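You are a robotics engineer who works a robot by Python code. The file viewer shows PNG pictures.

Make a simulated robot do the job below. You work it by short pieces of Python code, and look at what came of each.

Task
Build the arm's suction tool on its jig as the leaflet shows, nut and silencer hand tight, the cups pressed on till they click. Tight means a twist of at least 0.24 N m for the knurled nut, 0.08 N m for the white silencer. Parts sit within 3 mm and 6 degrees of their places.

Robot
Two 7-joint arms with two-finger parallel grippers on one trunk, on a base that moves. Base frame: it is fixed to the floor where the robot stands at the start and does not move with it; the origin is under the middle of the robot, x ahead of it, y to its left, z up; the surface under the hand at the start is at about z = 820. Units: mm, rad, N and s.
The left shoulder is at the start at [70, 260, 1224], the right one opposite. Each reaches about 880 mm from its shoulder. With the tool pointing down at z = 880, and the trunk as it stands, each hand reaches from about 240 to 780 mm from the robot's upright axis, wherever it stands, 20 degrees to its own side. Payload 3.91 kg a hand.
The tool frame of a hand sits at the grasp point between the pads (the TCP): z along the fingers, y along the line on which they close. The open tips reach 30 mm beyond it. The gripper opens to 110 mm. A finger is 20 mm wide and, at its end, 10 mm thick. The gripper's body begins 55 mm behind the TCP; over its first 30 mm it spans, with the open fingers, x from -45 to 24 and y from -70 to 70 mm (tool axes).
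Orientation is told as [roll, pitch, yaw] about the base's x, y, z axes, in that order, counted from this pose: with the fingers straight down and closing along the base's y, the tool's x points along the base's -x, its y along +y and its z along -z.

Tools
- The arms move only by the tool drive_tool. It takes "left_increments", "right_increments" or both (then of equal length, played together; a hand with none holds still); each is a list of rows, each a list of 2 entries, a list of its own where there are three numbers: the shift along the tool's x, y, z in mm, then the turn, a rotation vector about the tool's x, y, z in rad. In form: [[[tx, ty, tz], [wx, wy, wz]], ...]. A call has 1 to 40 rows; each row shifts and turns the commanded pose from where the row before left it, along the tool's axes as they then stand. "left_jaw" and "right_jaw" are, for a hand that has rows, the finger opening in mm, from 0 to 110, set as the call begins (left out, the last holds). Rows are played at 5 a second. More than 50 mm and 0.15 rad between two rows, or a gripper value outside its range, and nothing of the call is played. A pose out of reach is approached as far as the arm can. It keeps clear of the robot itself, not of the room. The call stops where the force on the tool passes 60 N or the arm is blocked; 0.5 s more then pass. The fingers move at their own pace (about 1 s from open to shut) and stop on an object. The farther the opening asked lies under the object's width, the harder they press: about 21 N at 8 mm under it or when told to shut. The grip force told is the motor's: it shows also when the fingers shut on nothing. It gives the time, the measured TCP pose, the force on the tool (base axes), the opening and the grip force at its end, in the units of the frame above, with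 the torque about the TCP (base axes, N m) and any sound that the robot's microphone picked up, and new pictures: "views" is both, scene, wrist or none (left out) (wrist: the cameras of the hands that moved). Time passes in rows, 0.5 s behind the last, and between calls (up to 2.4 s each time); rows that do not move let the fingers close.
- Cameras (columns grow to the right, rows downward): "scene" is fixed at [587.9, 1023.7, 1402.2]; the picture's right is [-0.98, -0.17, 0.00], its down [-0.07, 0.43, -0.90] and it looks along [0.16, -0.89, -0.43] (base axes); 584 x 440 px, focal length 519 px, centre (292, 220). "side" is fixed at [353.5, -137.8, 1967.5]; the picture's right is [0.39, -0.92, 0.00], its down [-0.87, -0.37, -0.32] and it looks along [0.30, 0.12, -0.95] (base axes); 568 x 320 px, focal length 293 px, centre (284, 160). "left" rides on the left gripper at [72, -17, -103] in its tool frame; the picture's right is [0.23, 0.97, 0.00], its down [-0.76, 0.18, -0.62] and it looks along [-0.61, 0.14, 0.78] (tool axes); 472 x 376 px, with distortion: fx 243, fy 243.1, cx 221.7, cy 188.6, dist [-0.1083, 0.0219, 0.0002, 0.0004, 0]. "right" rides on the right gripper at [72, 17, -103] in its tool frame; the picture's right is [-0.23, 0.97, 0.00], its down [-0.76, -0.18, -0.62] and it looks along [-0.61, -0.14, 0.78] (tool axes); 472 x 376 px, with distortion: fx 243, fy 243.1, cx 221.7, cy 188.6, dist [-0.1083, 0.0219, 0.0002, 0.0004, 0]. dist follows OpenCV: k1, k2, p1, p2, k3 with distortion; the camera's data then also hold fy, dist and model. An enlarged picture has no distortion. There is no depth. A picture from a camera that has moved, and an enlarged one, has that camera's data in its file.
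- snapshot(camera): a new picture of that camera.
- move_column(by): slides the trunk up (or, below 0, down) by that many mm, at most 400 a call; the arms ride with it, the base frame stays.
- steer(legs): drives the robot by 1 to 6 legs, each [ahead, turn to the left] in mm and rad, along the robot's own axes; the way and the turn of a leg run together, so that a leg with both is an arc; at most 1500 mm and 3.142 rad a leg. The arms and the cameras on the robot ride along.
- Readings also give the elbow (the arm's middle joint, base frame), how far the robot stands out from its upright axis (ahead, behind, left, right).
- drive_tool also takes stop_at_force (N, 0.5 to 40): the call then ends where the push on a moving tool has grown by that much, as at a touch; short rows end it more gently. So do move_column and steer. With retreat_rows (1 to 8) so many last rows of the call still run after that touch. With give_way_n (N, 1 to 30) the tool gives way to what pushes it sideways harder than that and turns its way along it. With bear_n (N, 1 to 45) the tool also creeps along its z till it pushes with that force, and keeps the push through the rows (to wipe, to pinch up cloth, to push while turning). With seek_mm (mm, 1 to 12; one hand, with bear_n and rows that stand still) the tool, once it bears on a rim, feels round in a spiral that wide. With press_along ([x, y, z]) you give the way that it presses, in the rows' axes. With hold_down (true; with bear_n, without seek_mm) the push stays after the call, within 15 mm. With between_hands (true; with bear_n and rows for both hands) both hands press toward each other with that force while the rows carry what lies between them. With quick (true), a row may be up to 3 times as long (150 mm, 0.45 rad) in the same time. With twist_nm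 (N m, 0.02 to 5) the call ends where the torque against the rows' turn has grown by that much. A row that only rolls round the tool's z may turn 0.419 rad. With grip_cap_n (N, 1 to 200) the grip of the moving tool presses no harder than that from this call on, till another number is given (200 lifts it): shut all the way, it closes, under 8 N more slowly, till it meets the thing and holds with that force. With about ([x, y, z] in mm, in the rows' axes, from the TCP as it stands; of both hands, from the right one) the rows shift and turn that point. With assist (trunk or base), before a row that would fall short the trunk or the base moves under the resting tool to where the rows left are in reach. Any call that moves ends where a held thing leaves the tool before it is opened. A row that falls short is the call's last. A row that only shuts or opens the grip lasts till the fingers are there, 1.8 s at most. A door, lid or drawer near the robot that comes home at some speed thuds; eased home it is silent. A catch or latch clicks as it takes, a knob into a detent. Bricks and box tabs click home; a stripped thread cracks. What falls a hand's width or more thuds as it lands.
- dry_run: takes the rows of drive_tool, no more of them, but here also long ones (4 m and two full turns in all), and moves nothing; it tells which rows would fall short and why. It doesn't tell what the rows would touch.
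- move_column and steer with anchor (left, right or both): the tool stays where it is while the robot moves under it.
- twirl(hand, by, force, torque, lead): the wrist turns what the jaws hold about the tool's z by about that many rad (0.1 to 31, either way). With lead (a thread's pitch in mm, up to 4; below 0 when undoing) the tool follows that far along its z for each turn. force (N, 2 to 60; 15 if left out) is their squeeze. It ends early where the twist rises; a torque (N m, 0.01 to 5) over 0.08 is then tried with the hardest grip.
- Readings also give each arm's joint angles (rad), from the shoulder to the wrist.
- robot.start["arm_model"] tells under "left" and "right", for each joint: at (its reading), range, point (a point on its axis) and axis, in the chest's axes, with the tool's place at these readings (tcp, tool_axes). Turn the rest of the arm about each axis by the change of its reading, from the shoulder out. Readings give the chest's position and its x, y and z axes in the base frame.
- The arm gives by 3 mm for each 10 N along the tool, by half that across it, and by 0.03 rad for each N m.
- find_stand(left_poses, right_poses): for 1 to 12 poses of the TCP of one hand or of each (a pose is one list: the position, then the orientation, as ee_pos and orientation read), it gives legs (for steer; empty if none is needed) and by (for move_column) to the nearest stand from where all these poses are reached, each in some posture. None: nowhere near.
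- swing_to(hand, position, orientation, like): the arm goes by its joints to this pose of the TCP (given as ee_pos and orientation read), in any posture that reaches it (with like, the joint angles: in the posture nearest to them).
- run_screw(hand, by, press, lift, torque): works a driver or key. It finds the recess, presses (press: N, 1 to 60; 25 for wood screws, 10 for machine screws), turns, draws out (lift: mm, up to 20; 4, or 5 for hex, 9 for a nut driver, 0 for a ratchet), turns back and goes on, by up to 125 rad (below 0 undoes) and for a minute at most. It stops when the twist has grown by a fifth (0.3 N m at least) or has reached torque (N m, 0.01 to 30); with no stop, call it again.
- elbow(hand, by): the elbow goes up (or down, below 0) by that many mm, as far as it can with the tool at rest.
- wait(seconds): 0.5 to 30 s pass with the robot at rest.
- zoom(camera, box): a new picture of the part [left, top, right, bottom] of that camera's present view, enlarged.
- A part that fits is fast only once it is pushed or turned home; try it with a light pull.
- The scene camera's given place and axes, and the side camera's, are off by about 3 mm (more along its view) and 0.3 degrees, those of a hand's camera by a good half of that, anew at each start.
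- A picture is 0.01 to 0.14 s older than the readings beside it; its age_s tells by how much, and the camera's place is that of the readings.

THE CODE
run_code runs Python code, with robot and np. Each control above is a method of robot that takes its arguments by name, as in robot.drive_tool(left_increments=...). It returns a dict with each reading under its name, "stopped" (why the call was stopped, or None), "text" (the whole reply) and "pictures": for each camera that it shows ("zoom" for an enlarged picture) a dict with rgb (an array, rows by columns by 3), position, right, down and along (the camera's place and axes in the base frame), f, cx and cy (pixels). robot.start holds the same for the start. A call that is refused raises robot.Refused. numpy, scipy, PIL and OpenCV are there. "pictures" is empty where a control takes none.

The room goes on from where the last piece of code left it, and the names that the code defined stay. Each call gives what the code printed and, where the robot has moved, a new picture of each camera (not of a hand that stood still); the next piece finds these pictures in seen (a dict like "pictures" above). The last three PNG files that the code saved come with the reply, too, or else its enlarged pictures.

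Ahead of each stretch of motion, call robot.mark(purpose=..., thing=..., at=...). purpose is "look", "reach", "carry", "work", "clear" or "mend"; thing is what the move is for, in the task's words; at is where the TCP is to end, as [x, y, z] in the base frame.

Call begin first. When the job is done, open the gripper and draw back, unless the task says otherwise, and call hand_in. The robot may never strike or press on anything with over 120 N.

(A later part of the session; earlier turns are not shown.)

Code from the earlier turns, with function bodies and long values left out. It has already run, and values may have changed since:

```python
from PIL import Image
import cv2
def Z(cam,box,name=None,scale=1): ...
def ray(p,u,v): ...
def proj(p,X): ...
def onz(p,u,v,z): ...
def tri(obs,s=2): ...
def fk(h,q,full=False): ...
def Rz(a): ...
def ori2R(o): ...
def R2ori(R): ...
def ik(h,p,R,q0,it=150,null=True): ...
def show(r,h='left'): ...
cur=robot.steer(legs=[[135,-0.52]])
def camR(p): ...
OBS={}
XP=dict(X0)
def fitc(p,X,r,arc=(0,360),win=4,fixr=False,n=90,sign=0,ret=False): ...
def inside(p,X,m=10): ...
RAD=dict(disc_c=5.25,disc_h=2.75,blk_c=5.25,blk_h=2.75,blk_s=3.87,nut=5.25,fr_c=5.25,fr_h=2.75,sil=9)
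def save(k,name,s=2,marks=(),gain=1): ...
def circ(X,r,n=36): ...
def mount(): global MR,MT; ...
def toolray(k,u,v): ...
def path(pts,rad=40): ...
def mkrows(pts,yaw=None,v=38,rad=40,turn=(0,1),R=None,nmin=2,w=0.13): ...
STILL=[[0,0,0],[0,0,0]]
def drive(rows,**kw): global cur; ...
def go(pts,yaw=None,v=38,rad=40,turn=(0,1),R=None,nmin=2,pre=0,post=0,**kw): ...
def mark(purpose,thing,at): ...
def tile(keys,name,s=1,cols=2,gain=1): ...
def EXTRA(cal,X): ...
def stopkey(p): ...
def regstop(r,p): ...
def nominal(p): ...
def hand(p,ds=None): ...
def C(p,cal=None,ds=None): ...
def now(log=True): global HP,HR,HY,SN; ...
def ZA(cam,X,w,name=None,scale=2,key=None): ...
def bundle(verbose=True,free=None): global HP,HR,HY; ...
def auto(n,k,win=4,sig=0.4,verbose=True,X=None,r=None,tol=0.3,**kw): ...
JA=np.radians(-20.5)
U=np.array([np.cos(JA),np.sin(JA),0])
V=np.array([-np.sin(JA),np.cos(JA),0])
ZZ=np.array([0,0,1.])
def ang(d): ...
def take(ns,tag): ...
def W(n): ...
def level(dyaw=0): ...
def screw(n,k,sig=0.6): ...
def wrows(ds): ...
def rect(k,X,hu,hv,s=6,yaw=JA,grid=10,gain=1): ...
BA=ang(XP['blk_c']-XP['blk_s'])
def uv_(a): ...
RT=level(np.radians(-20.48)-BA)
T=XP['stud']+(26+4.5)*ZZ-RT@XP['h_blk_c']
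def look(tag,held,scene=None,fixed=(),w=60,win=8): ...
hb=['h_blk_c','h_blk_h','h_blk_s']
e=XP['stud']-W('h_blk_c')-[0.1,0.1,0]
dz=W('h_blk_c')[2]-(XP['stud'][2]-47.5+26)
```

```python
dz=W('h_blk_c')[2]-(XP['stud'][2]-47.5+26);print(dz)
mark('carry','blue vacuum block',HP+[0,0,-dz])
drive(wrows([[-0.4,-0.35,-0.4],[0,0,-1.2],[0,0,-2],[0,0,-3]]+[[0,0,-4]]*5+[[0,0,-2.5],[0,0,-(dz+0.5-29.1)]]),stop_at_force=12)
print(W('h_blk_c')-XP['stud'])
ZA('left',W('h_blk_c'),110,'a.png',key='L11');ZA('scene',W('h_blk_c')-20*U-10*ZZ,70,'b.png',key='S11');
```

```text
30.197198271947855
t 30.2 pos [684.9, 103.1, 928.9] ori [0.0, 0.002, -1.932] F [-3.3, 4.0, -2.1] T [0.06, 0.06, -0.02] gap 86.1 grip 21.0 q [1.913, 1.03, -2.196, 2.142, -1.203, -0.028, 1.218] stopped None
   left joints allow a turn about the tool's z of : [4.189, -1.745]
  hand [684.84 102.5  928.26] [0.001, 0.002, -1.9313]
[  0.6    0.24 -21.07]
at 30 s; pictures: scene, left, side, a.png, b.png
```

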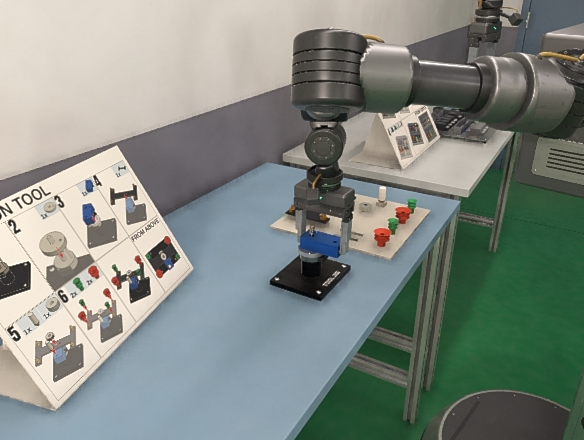

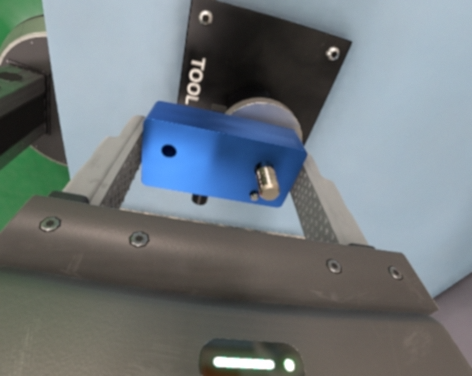

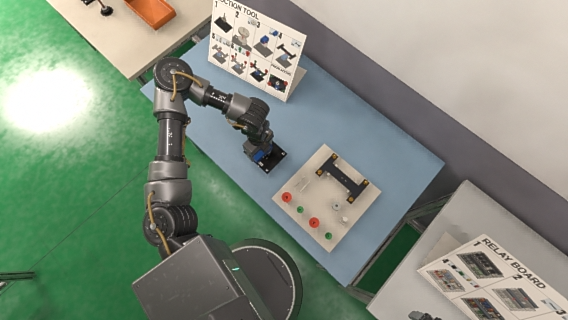

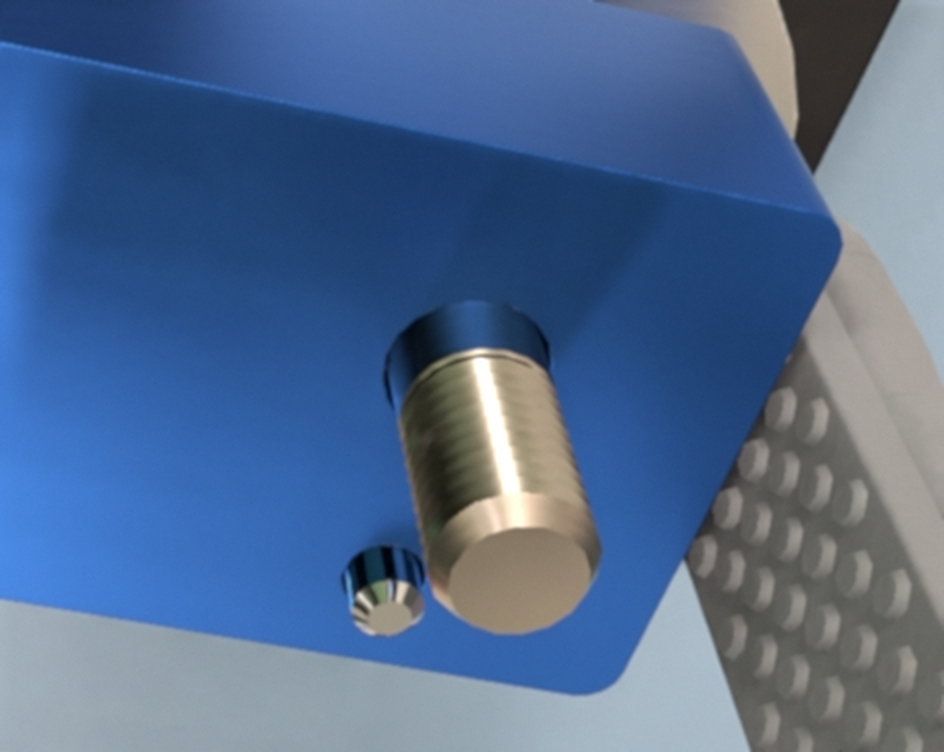

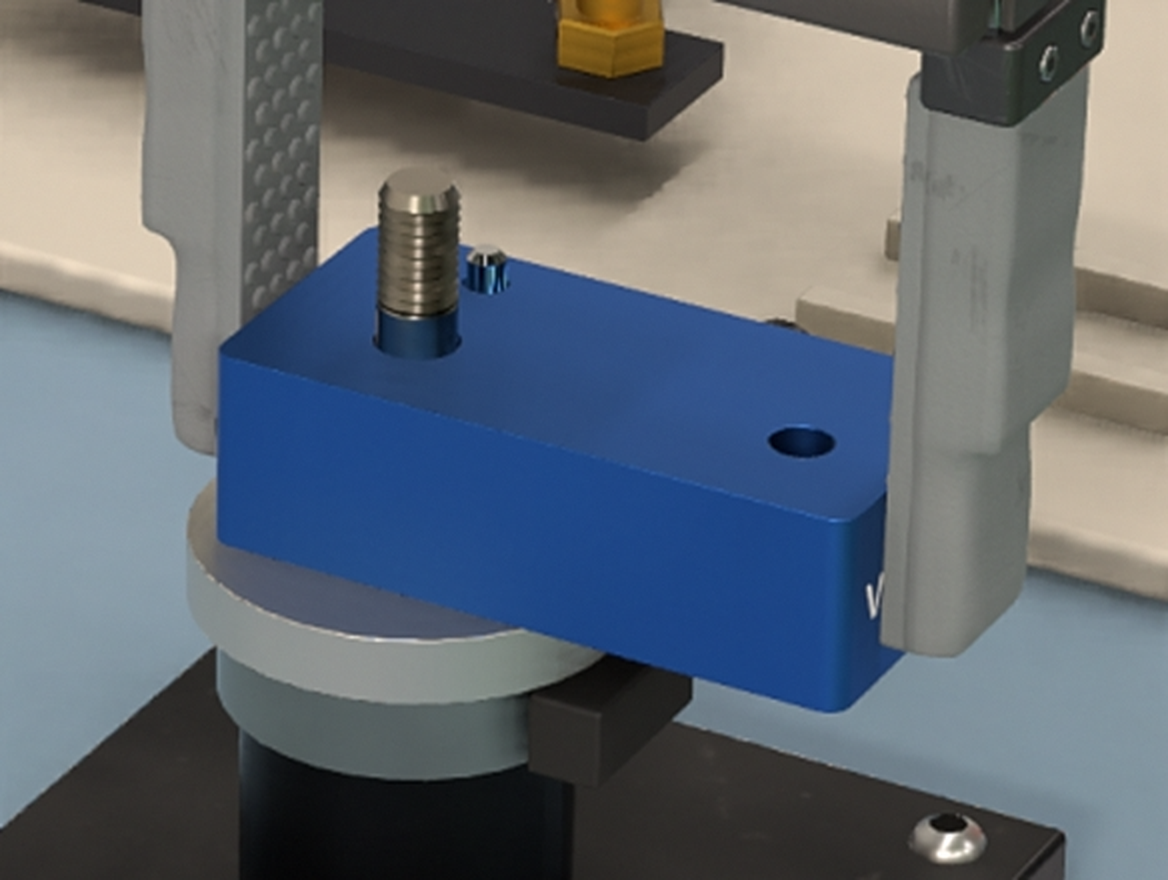

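```python
drive(wrows([[-0.4,0.5,-1.0]]))
mark('clear','blue vacuum block',HP)
drive([STILL],left_jaw=98)
ZA('left',XP['stud'],78,key='L12_stud');auto('stud','L12_stud',win=8);auto('pin','L12_stud',X=XP['pin']+(fitc('L12_stud',XP['stud'],4,win=8)[0]-XP['stud']),win=3)
XP['port']=XP['stud']-52*U-22*ZZ;RAD['port']=3.95
look(12,[],scene=['port'],fixed=['port'],win=12)
bundle(['stud','pin','port','fr_c','fr_h'])
FA=ang(XP['fr_c']-XP['fr_h'])-np.pi/2;print(np.degrees(FA))
```

```text
t 30.6 pos [684.8, 103.1, 928.7] ori [0.002, 0.0, -1.932] F [-1.8, 3.8, -0.2] T [0.04, 0.04, -0.04] gap 86.1 grip 21.1 q [1.911, 1.03, -2.196, 2.142, -1.201, -0.031, 1.218] stopped None
   left joints allow a turn about the tool's z of : [4.189, -1.745]
  hand [684.97 102.86 928.22] [0.0041, 0.0015, -1.9306]
t 31.9 pos [685.1, 102.9, 928.8] ori [0.002, 0.0, -1.932] F [-0.6, -0.7, 0.3] T [0.0, -0.03, 0.03] gap 97.8 grip 0.1 q [1.911, 1.031, -2.196, 2.142, -1.201, -0.031, 1.216] stopped None
   left_mean force : [-0.6, -0.24, -0.75]
   right_mean force : [-0.44, 0.16, 0.25]
   left joints allow a turn about the tool's z of : [4.189, -1.745]
  hand [685.32 102.66 928.28] [0.0039, 0.0013, -1.9308]
stud L12_stud [0.68 0.33 0.  ] r 4.00 res 0.21 ok 0.93 True
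pin L12_stud [-0.04 -0.05  0.  ] r 1.55 res 0.33 ok 0.87 True
j1 L12_j1 no blob
j2 L12_j2 no blob
j3 L12_j3 no blob
j4 L12_j4 no blob
port L12_port [0.71 0.22 0.  ] r 4.04 res 0.39 ok 1.00 True
port S12_port [ 0.25 -0.13  0.  ] r 3.91 res 0.19 ok 1.00 True
left [ 0.52  0.13  3.42 -2.87 -1.81  0.58] +- [0.26 0.31 0.35 0.94 0.82 0.76]
left [ 693.6  176.4 1032.8] [-0.76 -0.22  0.27 -0.54  2.02 -1.42] prior [-0.22  0.24  0.52 -0.58  2.22 -1.23] +- [0.22 0.33 0.31 0.87 0.88 0.85]
fr_c [ 723.37 -228.87  847.91] +- [0.36 0.39 0.35]
fr_h [ 717.1  -245.87  847.89] +- [0.36 0.38 0.35]
pin [700.05  80.29 924.91] +- [0.27 0.29 0.2 ]
port [657.83 115.2  919.9 ] +- [0.3  0.36 0.25]
stud [706.34  97.13 941.87] +- [0.28 0.29 0.2 ]
rms 0.47 [] fing 1.8
hand [684.79 102.21 928.02] [0.004, 0.0014, -1.931]
-20.248052328395573
at 32 s; pictures: scene, left, side, 258_zoom.png, 260_zoom.png, 262_zoom.png
```

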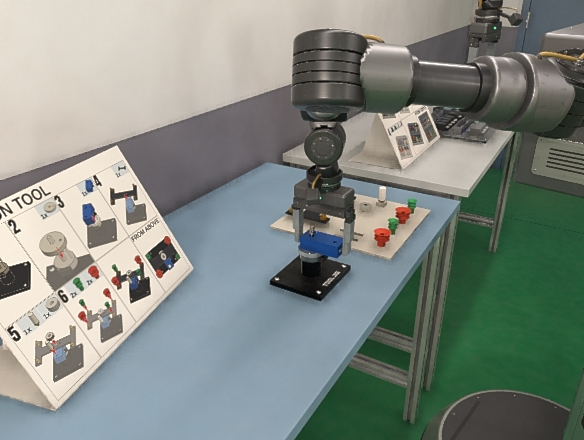

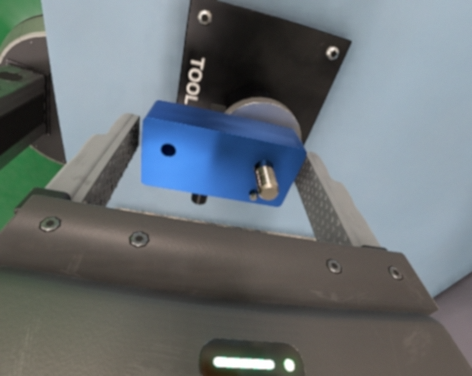

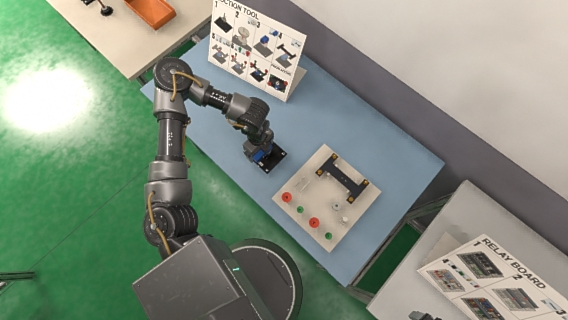

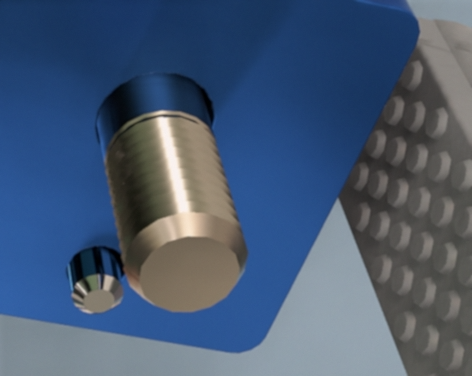

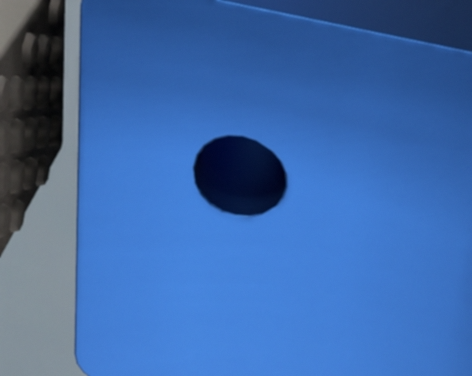

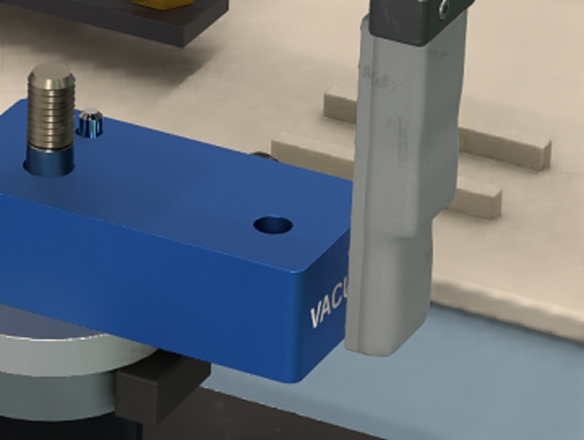

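```python
FA=np.radians(-20.35)
T=XP['fr_c']+21.3*ZZ
mark('reach','H frame',T)
go([HP+[0,0,55],T+[0,0,80],T],yaw=FA-np.pi/2,rad=[30,45]);print(T)
ZA('left',(XP['fr_c']+XP['fr_h'])/2,78,'a.png',key='L13_fr')
for n in('fr_c','fr_h'):auto(n,'L13_fr',win=12)
bundle(['fr_c','fr_h']);print(HR.T@(XP['fr_c']-HP),HY-(FA-np.pi/2))
ZA('scene',XP['fr_c'],70,'b.png',key='S13');
```

```text
t 35.3 pos [723.2, -230.1, 869.5] ori [0.003, -0.004, -1.931] F [-0.1, 0.3, 0.3] T [0.02, 0.0, 0.02] gap 97.8 grip 0.0 q [1.625, 0.126, -2.1, 1.18, -1.094, 0.239, 1.265] stopped None
   left joints allow a turn about the tool's z of : [4.538, -1.92]
  hand [ 722.58 -229.89  869.53] [0.0037, -0.003, -1.9301]
[ 723.37 -228.87  869.21]
fr_c L13_fr [ 0.19 -0.21  0.  ] r 5.44 res 0.43 ok 0.94 True
fr_h L13_fr [ 0.24 -0.07  0.  ] r 2.97 res 0.41 ok 1.00 True
left [ 0.49  0.13  3.39 -2.9  -1.74  0.56] +- [0.26 0.31 0.35 0.93 0.8  0.74]
left [ 730.3 -155.3  974.3] [ 0.47 -0.08  0.03 -0.72  1.   -0.9 ] prior [ 0.62 -0.21 -0.03 -0.7   0.98 -0.88] +- [0.31 0.37 0.43 0.9  0.9  0.9 ]
fr_c [ 723.39 -229.01  847.88] +- [0.32 0.34 0.34]
fr_h [ 717.16 -245.9   847.85] +- [0.33 0.36 0.34]
rms 0.47 [] fing 1.8
hand [ 722.44 -229.77  869.59] [0.0037, -0.003, -1.9301]
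[ 1.11  0.55 21.72] -0.00415939537237886
at 35 s; pictures: scene, left, side, a.png, b.png
```

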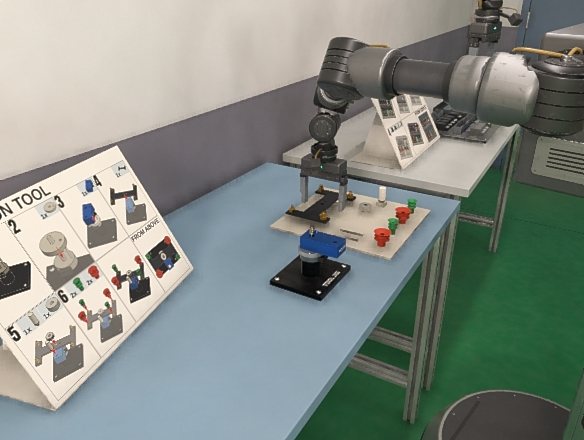

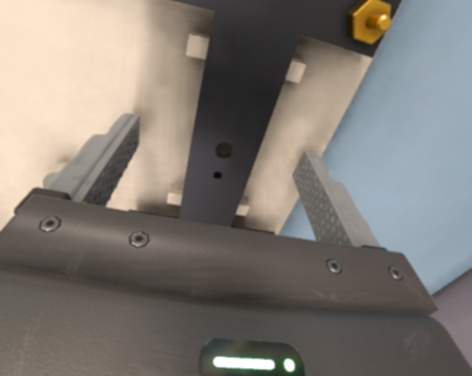

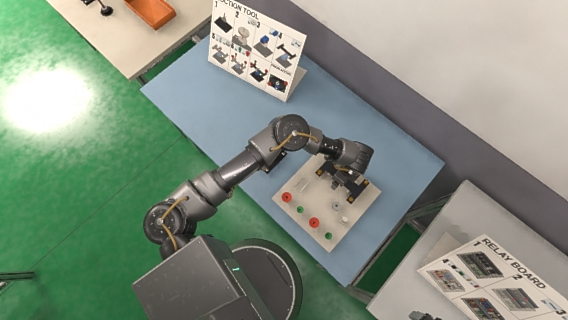

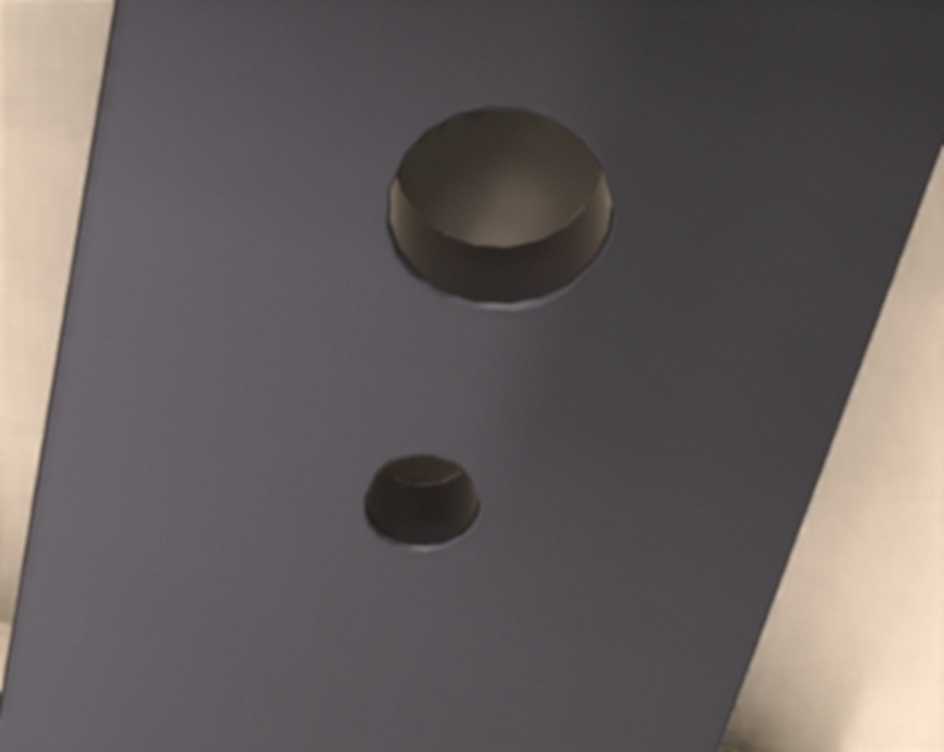

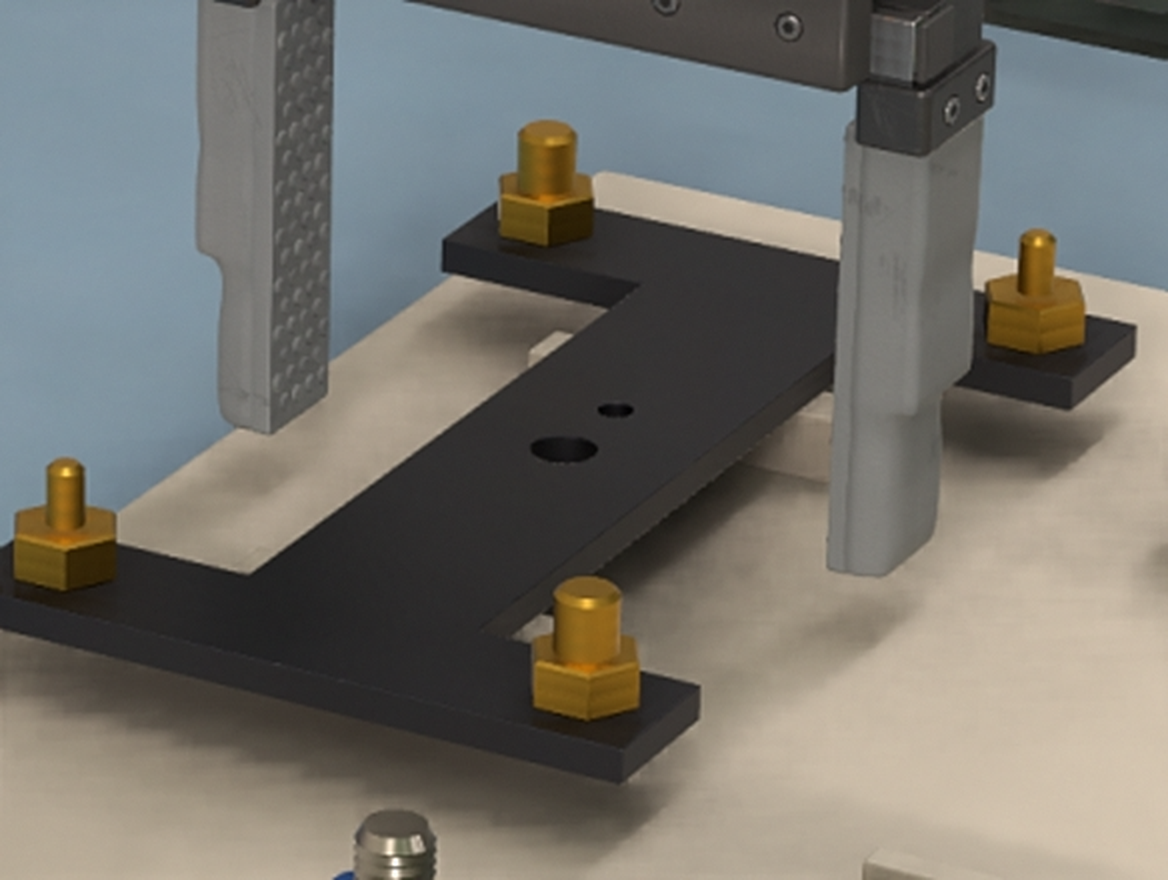

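```python
drive([[[1,0.5,0.8],[0,0,0]]]+[STILL]*3,left_jaw=28)
assert 37<cur['left_finger_gap']<43
take(['fr_c','fr_h'],'');RG=HR.copy();print(XP['h_fr_c'])
RT=level(np.radians(-20.48)-FA)
T=XP['stud']+(6+4.5)*ZZ-RT@XP['h_fr_c']
mark('carry','H frame',T)
go([HP+[0,0,122],T+[0,0,22],T],R=RT,rad=[70,20],post=1,v=34);print(T,R2ori(RT).tolist())
hf=['h_fr_c','h_fr_h']
look(14,hf,win=14,fixed=['port'])
bundle(hf+['stud']);print(W('h_fr_c')-XP['stud'],W('h_fr_h')-XP['pin'],np.degrees(ang(W('h_fr_h')-W('h_fr_c'))))
save('S14_h_fr_c','a.png',marks=[XP['stud']+np.arange(-40,35,3)[:,None]*ZZ,XP['pin']+np.arange(-25,50,3)[:,None]*ZZ])
save('L14_h_fr_c','b.png',marks=[circ(XP['stud'],3.95),circ(XP['pin'],1.5,12)])
```

```text
t 36.2 pos [723.7, -227.8, 870.1] ori [0.003, -0.004, -1.931] F [-0.5, 0.5, 0.5] T [0.07, -0.01, 0.03] gap 39.6 grip 20.8 q [1.625, 0.127, -2.101, 1.178, -1.094, 0.239, 1.262] stopped None
   left_mean force : [-0.14, -0.1, 0.06]
   right_mean force : [0.15, -0.03, -0.22]
   left joints allow a turn about the tool's z of : [4.538, -1.92]
  hand [ 723.99 -228.07  869.71] [0.0036, -0.0033, -1.9304]
[-1.02 -0.31 21.83]
t 39.7 pos [705.5, 98.0, 974.4] ori [0.003, -0.004, -1.931] F [0.5, -0.1, -2.1] T [-0.04, -0.02, -0.01] gap 40.0 grip 20.8 q [2.021, 1.026, -2.161, 2.093, -1.281, 0.098, 1.178] stopped None
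   left joints allow a turn about the tool's z of : [4.189, -1.745]
  hand [706.41  98.52 974.33] [0.003, -0.0032, -1.9314]
[706.93  98.07 974.21] [0.0036070467105462356, -0.003344502839155661, -1.93270664383095]
j1 L14_j1 no blob
j2 L14_j2 [-0.07  0.74  0.  ] size 1.04 True
j3 L14_j3 no blob
j4 L14_j4 no blob
h_fr_c L14_h_fr_c [-0.07  0.29  0.  ] r 5.48 res 0.69 ok 0.96 False
h_fr_h L14_h_fr_h [-0.1   0.22  0.  ] r 2.99 res 0.49 ok 0.99 True
port L14_port [0.04 0.79 0.  ] r 3.99 res 0.25 ok 1.00 True
h_fr_c S14_h_fr_c [ 0.29 -2.25  0.  ] r 5.34 res 0.26 ok 1.00 True
h_fr_h S14_h_fr_h [ 0.29 -2.26  0.  ] r 2.78 res 0.09 ok 1.00 True
left [ 0.51  0.15  3.35 -2.96 -1.69  0.55] +- [0.26 0.3  0.34 0.92 0.79 0.74]
left [ 716.   173.4 1079. ] [-0.93 -1.17  0.22 -0.86 -0.1   0.18] prior [-0.91 -0.52  0.07 -0.75  0.23  0.41] +- [0.24 0.24 0.33 0.86 0.77 0.82]
h_fr_c [-1.17 -0.08 21.34] +- [39.64 21.18 21.92]
h_fr_h [-18.14  -0.48  20.88] +- [0.41 0.23 0.5 ]
stud [706.36  97.19 941.88] +- [0.27 0.29 0.2 ]
rms 0.46 [] fing 1.8
hand [706.39  97.88 974.48] [0.0033, -0.0032, -1.9316]
[-0.42 -0.47 11.27] [-0.49  0.64 28.74] -112.01550553265893
at 40 s; pictures: scene, left, side, a.png, b.png
```

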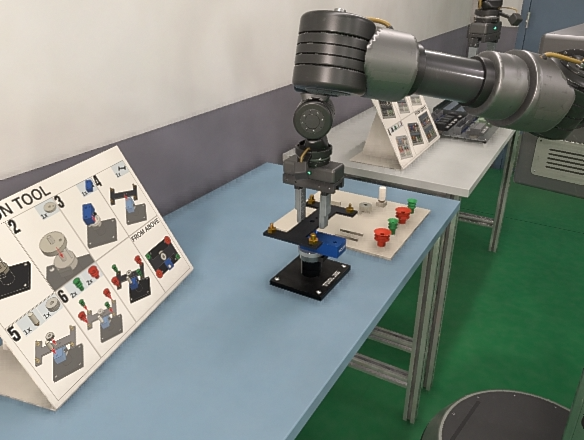

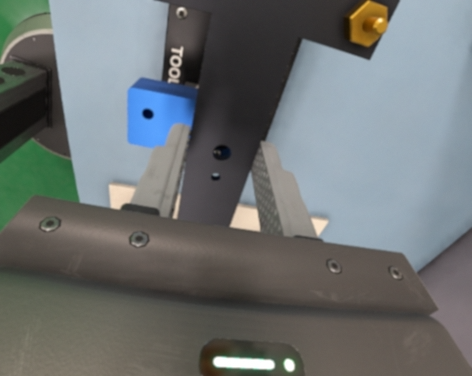

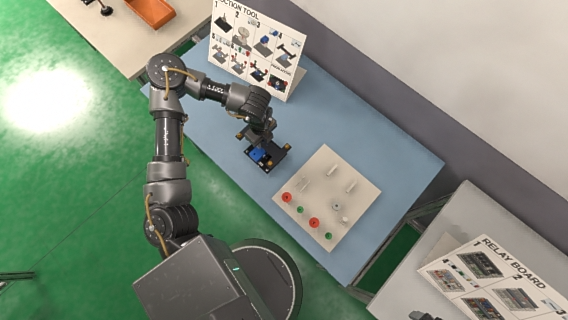

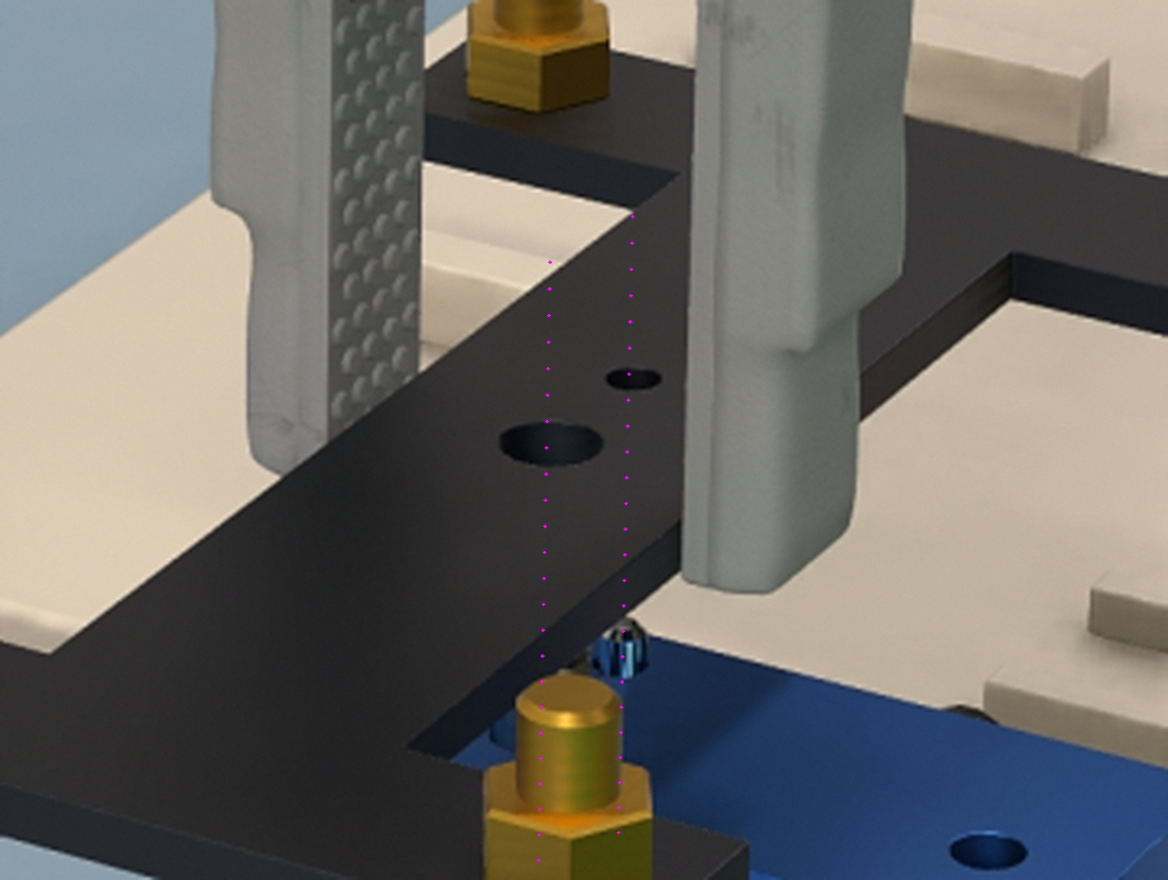

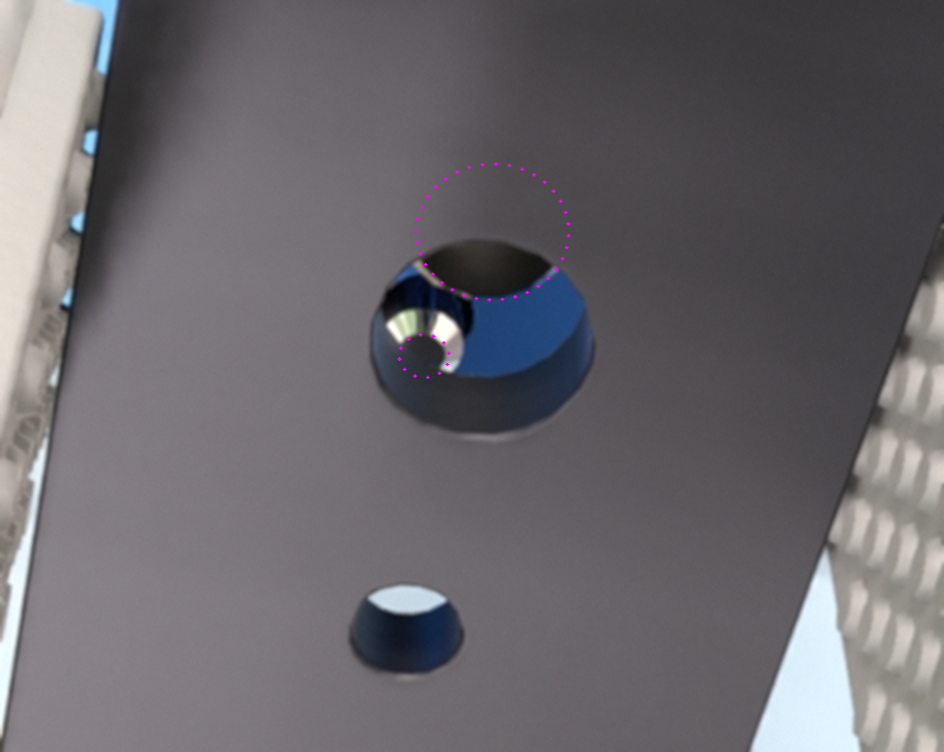

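```python
OBS['h_fr_c','L14_h_fr_c']=(*proj(C('L14_h_fr_c'),fitc('L14_h_fr_c',onz(C('L14_h_fr_c'),483/2,339/2,W('h_fr_h')[2]),5.4,win=4)[0]),0.6)
OBS['pin','L14_h_fr_c']=(422/2,356/2,0.8)
bundle(hf+['stud']);print(W('h_fr_c')-XP['stud'],W('h_fr_h')-XP['pin'],np.degrees(ang(W('h_fr_h')-W('h_fr_c'))))
```

```text
left [ 0.51  0.16  3.35 -2.92 -1.67  0.52] +- [0.26 0.3  0.34 0.92 0.79 0.73]
left [ 716.   173.4 1079. ] [-0.89 -1.16  0.3  -0.82 -0.13  0.31] prior [-0.91 -0.52  0.07 -0.75  0.23  0.41] +- [0.22 0.24 0.27 0.86 0.75 0.79]
h_fr_c [-0.29 -0.58 20.92] +- [0.3  0.23 0.38]
h_fr_h [-18.23  -0.46  21.01] +- [0.33 0.23 0.39]
stud [706.35  97.2  941.89] +- [0.27 0.29 0.2 ]
rms 0.46 [] fing 1.8
hand [706.43  97.89 974.56] [0.0033, -0.0031, -1.9315]
[-0.52  0.54 11.75] [-0.45  0.54 28.67] -110.29042540744122
at 40 s; pictures: none, as the robot has not moved
```

```python
dz=W('h_fr_c')[2]-925.9;print(dz)
mark('carry','H frame',HP+[0,0,-dz])
drive(wrows([[0.3,-0.55,-2],[0,0,-3],[0,0,-3],[0,0,-4],[0,0,-4],[0,0,-3.5],[0,0,-2.5]]+[[0,0,-(dz+1.2-22)/4]]*4),stop_at_force=12)
print(W('h_fr_c')-XP['stud'])
ZA('left',W('h_fr_c'),110,'a.png',key='L15');ZA('scene',W('h_fr_c'),70,'b.png',key='S15');
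```

```text
27.739767979231942
t 42.1 pos [704.3, 97.9, 947.8] ori [0.003, 0.001, -1.931] F [3.3, 4.8, 6.7] T [0.15, 0.02, 0.01] gap 40.0 grip 20.9 q [1.948, 1.018, -2.168, 2.07, -1.239, 0.042, 1.168] stopped None
   left joints allow a turn about the tool's z of : [4.189, -1.745]
  hand [705.66  97.14 947.45] [0.0024, 0.0004, -1.9306]
[ -1.28  -0.13 -15.37]
at 42 s; pictures: scene, left, side, a.png, b.png
```

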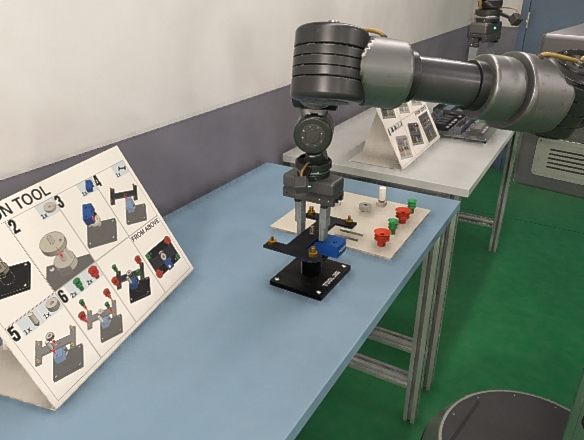

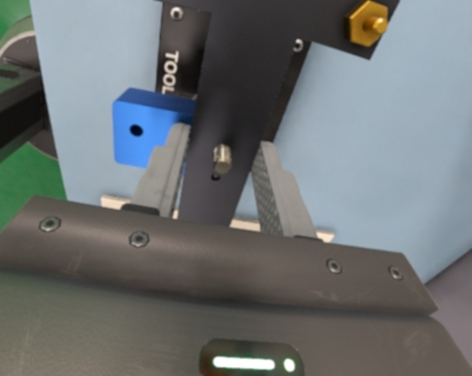

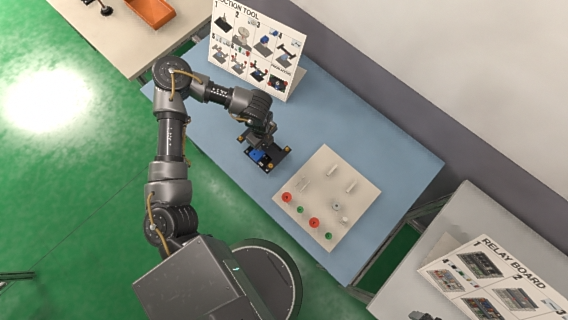

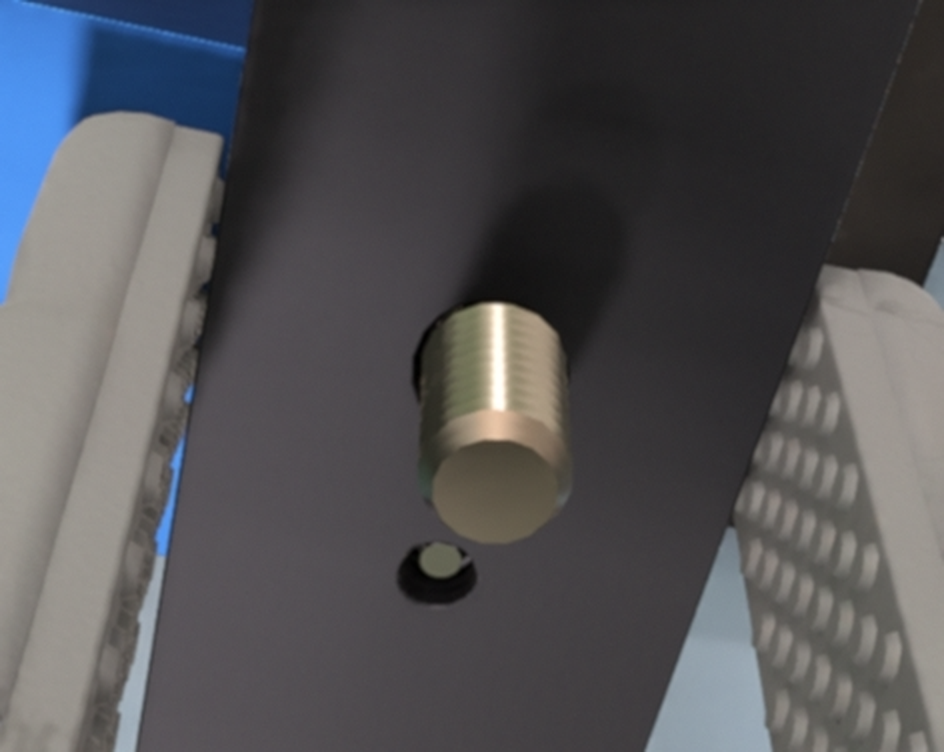

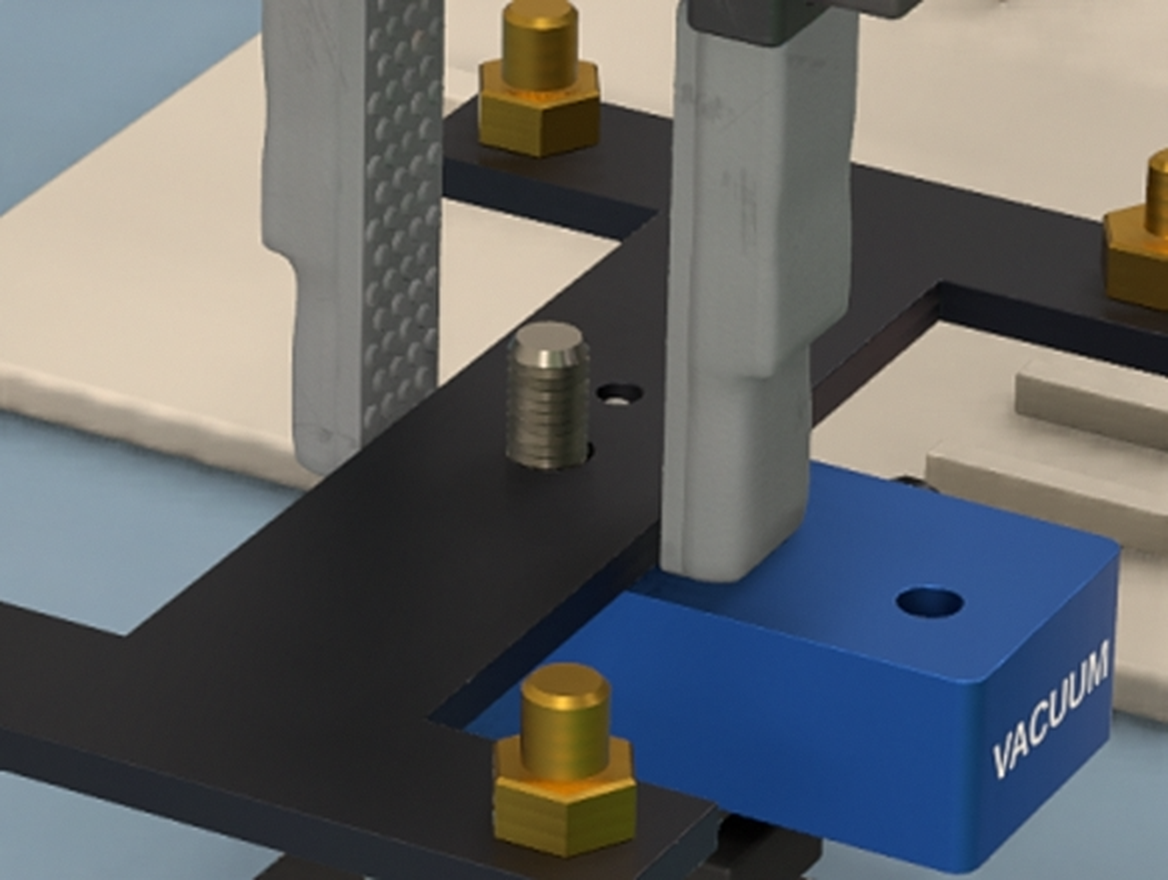

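```python
ZA('scene',(XP['nut']+XP['sil'])/2-[0,0,10],48,key='S_ns')
def side_view(k,X,hw,z0,z1,s=12,grid=5,gain=1):
    p=C(k);d=np.array(X)-p['position'];d[2]=0;d/=np.linalg.norm(d);r=np.array([d[1],-d[0],0])
    zz=z1-(np.arange((z1-z0)*s)+.5)/s;xx=-hw+(np.arange(2*hw*s)+.5)/s
    G=np.r_[X[:2],0]+zz[:,None,None]*ZZ+xx[None,:,None]*r;q=(proj(p,G)-.5).astype(np.float32)
    im=cv2.remap(p['rgb'],q[...,0],q[...,1],cv2.INTER_CUBIC);im=(255*(im/255.)**(1/gain)).astype(np.uint8)
    for z in range(z0,z1+1,grid):
        for x in range(-hw,hw+1,grid): cv2.circle(im,((x+hw)*s,(z1-z)*s),1 if x else 2,(255,255,0),-1)
        if z%10==0: cv2.putText(im,str(z),(2,(z1-z)*s-2),0,0.45,(0,0,0),1)
    return im
Image.fromarray(np.hstack([side_view('S_ns',XP[n],25,820,890) for n in('nut','sil')])).save('a.png')
for n,(us,vs,ud,vd) in dict(r1=(662,590,341,318),g1=(774,470,416,387),r2=(877,364,494,460),g2=(970,265,574,534)).items():
    A=np.zeros((3,3));b=np.zeros(3)
    for k,u,v in(('S_tray',us,vs),('D_tray',ud,vd)):
        o,d=ray(C(k),u/2,v/2);M=np.eye(3)-np.outer(d,d);A+=M;b+=M@o
    XP[n]=np.linalg.solve(A,b);RAD[n]=20 if n[0]=='r' else 13.5
    ZA('scene',XP[n]-15*ZZ,60,key='S_'+n);ZA('side',XP[n],80,key='D_'+n)
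    for k in('D_'+n,'R_tray','L_tray','S_'+n): auto(n,k,win=2.5,tol=0.6)
bundle(['r1','g1','r2','g2','nut','sil'])
Image.fromarray(np.hstack([side_view('S_'+n,XP[n],25,820,890) for n in('r1','g1')])).save('b.png')
print(fitc('L2_nut',XP['nut'],17,win=6),fitc('D_nut',XP['nut'],17,win=3))
```

```text
r1 D_r1 [-0.11  0.16  0.  ] r 19.96 res 0.09 ok 0.93 True
r1 R_tray [0.15 0.67 0.  ] r 19.95 res 0.09 ok 0.99 True
r1 L_tray [-0.06  0.33  0.  ] r 19.93 res 0.20 ok 1.00 True
r1 S_r1 [ 0.06 -0.5   0.  ] r 19.99 res 0.12 ok 0.98 True
g1 D_g1 [-0.28 -0.81  0.  ] r 13.37 res 0.31 ok 1.00 True
g1 R_tray [-0.36 -0.95  0.  ] r 13.18 res 0.11 ok 0.99 True
g1 L_tray [-0.18 -0.96  0.  ] r 12.97 res 0.18 ok 0.93 True
g1 S_g1 [-0.08  0.83  0.  ] r 13.49 res 0.11 ok 0.92 True
r2 D_r2 [ 0.16 -0.08  0.  ] r 19.95 res 0.10 ok 1.00 True
r2 R_tray [ 0.06 -0.01  0.  ] r 19.96 res 0.10 ok 0.99 True
r2 S_r2 [ 0.09 -0.18  0.  ] r 19.97 res 0.11 ok 0.97 True
g2 D_g2 [ 0.02 -0.54  0.  ] r 13.21 res 0.14 ok 0.91 True
g2 R_tray [-0.15 -0.53  0.  ] r 13.25 res 0.17 ok 0.96 True
g2 S_g2 [-0.06 -0.34  0.  ] r 13.48 res 0.10 ok 0.94 True
left [ 0.52  0.18  3.33 -2.92 -1.73  0.5 ] +- [0.26 0.29 0.34 0.91 0.79 0.73]
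g1 [ 539.05 -123.49  864.6 ] +- [0.32 0.33 0.31]
g2 [ 490.28 -254.7   864.45] +- [0.39 0.4  0.42]
nut [ 610.22 -245.86  846.84] +- [0.32 0.33 0.33]
r1 [563.42 -57.46 864.82] +- [0.3  0.31 0.26]
r2 [ 514.63 -188.66  864.71] +- [0.35 0.37 0.36]
sil [ 568.03 -288.44  881.35] +- [0.38 0.38 0.44]
rms 0.45 [] fing 1.8
hand [705.66  97.14 947.45] [0.0024, 0.0004, -1.9306]
(array([ 610.2 , -245.84,  846.84]), np.float64(16.594506704565514), np.float64(0.6246853858496415), np.float64(0.8111111111111111)) (array([ 610.22, -245.79,  846.84]), np.float64(16.729203550915322), np.float64(0.20011802297107595), np.float64(1.0))
at 42 s; pictures: a.png, b.png
```

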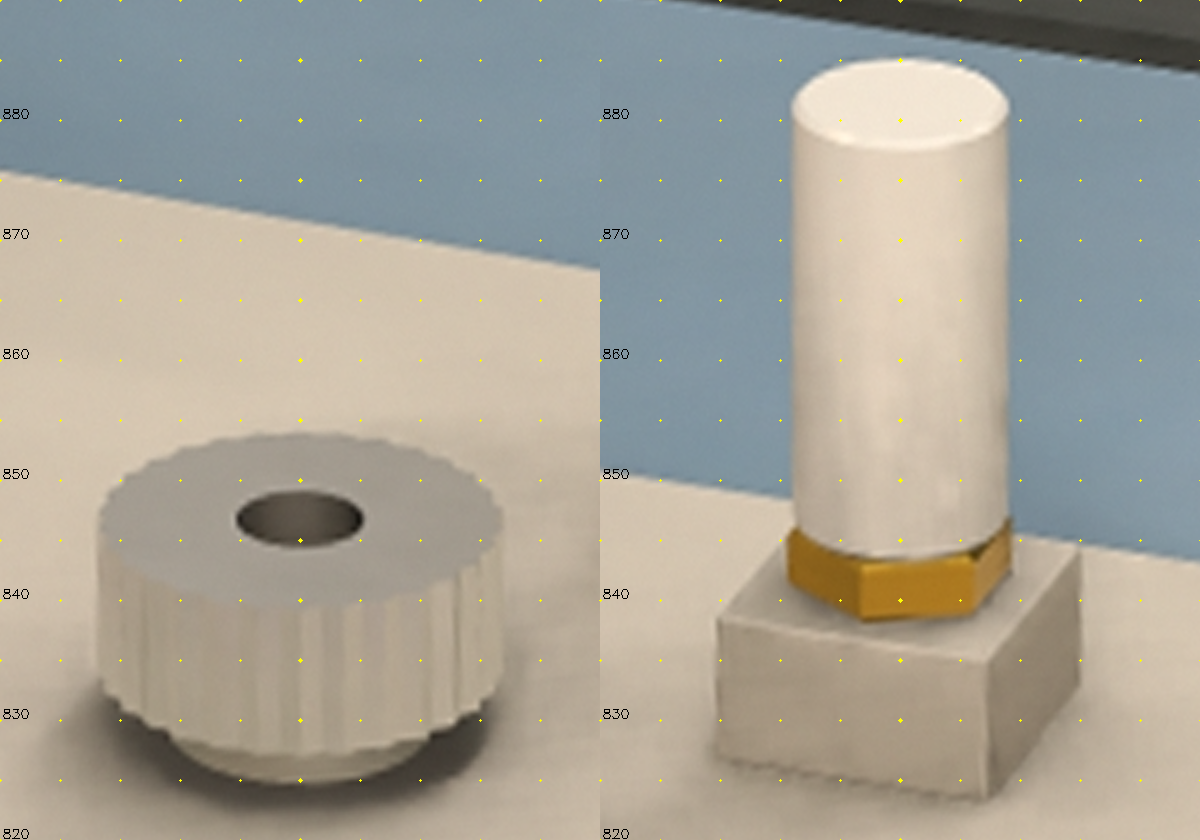

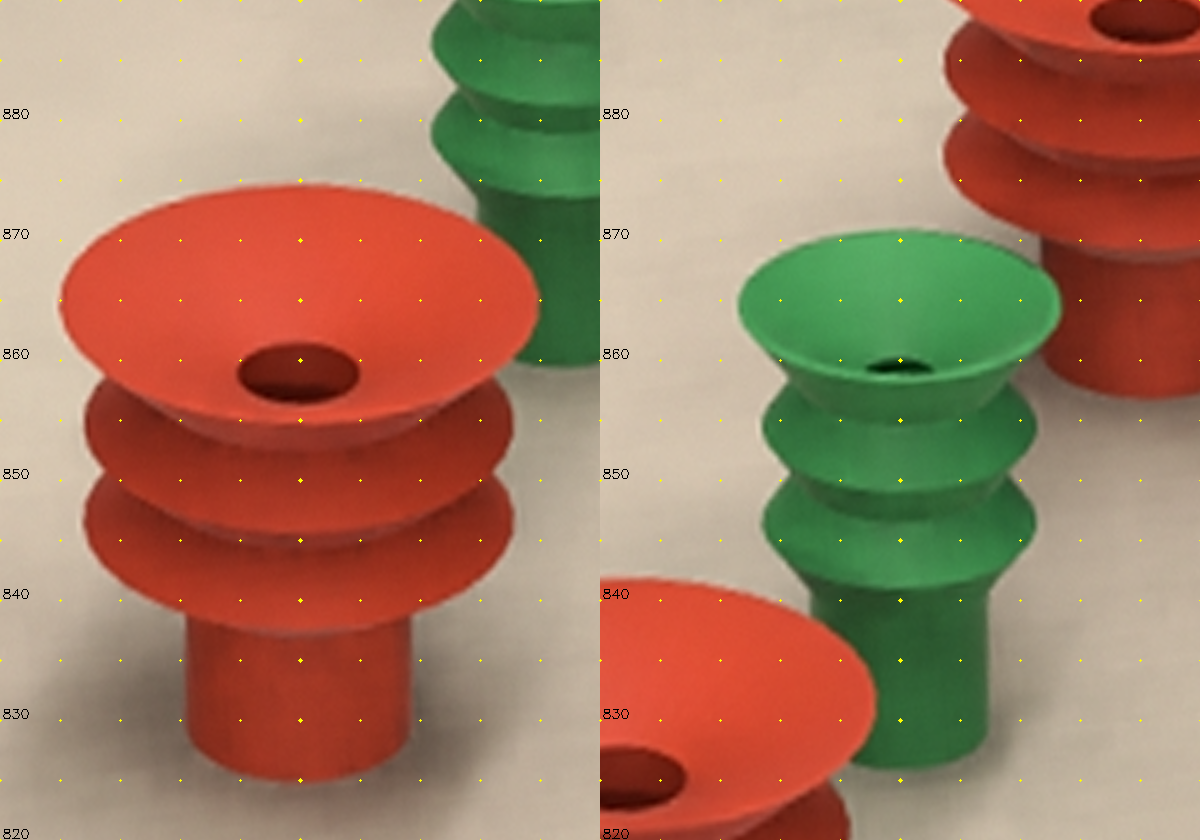

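```python
mark('clear','H frame',HP)
drive(wrows([[0.3,0.5,1.2]]),left_jaw=52)
T=XP['nut']+14.2*ZZ
mark('reach','knurled nut',T)
go([HP+[0,0,58],T+[0,0,95],T],yaw=JA-np.pi/2,rad=[32,55]);print(T)
look(16,[],fixed=['nut'],win=14)
for n,(du,dv) in dict(bFL=(-45,80),bBL=(45,80),bFR=(-45,-80),bBR=(45,-80)).items():
    XP[n]=XP['stud']+du*U+dv*V+4*ZZ;ZA('scene',XP[n]-8*ZZ,40,key='S16_'+n);ZA('side',XP[n],50,key='D16_'+n)
bundle(['nut']);print(HR.T@(XP['nut']-HP))
tile(['S16_'+n for n in('bFL','bBL','bFR','bBR')],'a.png');tile(['D16_'+n for n in('bFL','bBL','bFR','bBR')],'b.png');ZA('scene',XP['stud']-15*ZZ,100,'c.png',key='S16');
```

```text
t 43.0 pos [706.1, 97.1, 948.8] ori [0.002, -0.001, -1.931] F [1.7, 0.5, 6.1] T [0.08, 0.05, -0.03] gap 51.5 grip 0.1 q [1.948, 1.016, -2.166, 2.066, -1.239, 0.044, 1.166] stopped None
   left joints allow a turn about the tool's z of : [4.189, -1.745]
  hand [706.3   96.58 948.12] [0.0018, -0.0003, -1.9314]
t 46.6 pos [609.8, -246.0, 859.8] ori [0.001, 0.001, -1.93] F [-1.0, 0.1, -0.1] T [-0.03, -0.01, -0.03] gap 51.7 grip 0.0 q [1.623, 0.07, -2.051, 1.51, -1.098, 0.079, 1.613] stopped None
   left joints allow a turn about the tool's z of : [4.887, -1.396]
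  hand [ 609.97 -246.29  859.03] [0.0018, 0.0007, -1.9299]
[ 610.22 -245.86  861.04]
nut L16_nut [-0.19 -0.91  0.  ] r 5.29 res 0.10 ok 1.00 True
left [ 0.5   0.16  3.24 -2.98 -1.78  0.45] +- [0.25 0.29 0.33 0.9  0.77 0.72]
left [ 618.6 -172.5  963.2] [-0.04  0.88  0.52  0.6   0.66 -0.05] prior [-0.17  0.29  0.77  0.58  0.66 -0.05] +- [0.27 0.36 0.46 0.9  0.9  0.9 ]
nut [ 610.16 -245.94  846.91] +- [0.31 0.32 0.33]
rms 0.45 [] fing 1.8
hand [ 610.1  -245.7   858.78] [0.0018, 0.0007, -1.9299]
[-0.21  0.12 11.87]
at 47 s; pictures: scene, left, side, a.png, b.png, c.png
```

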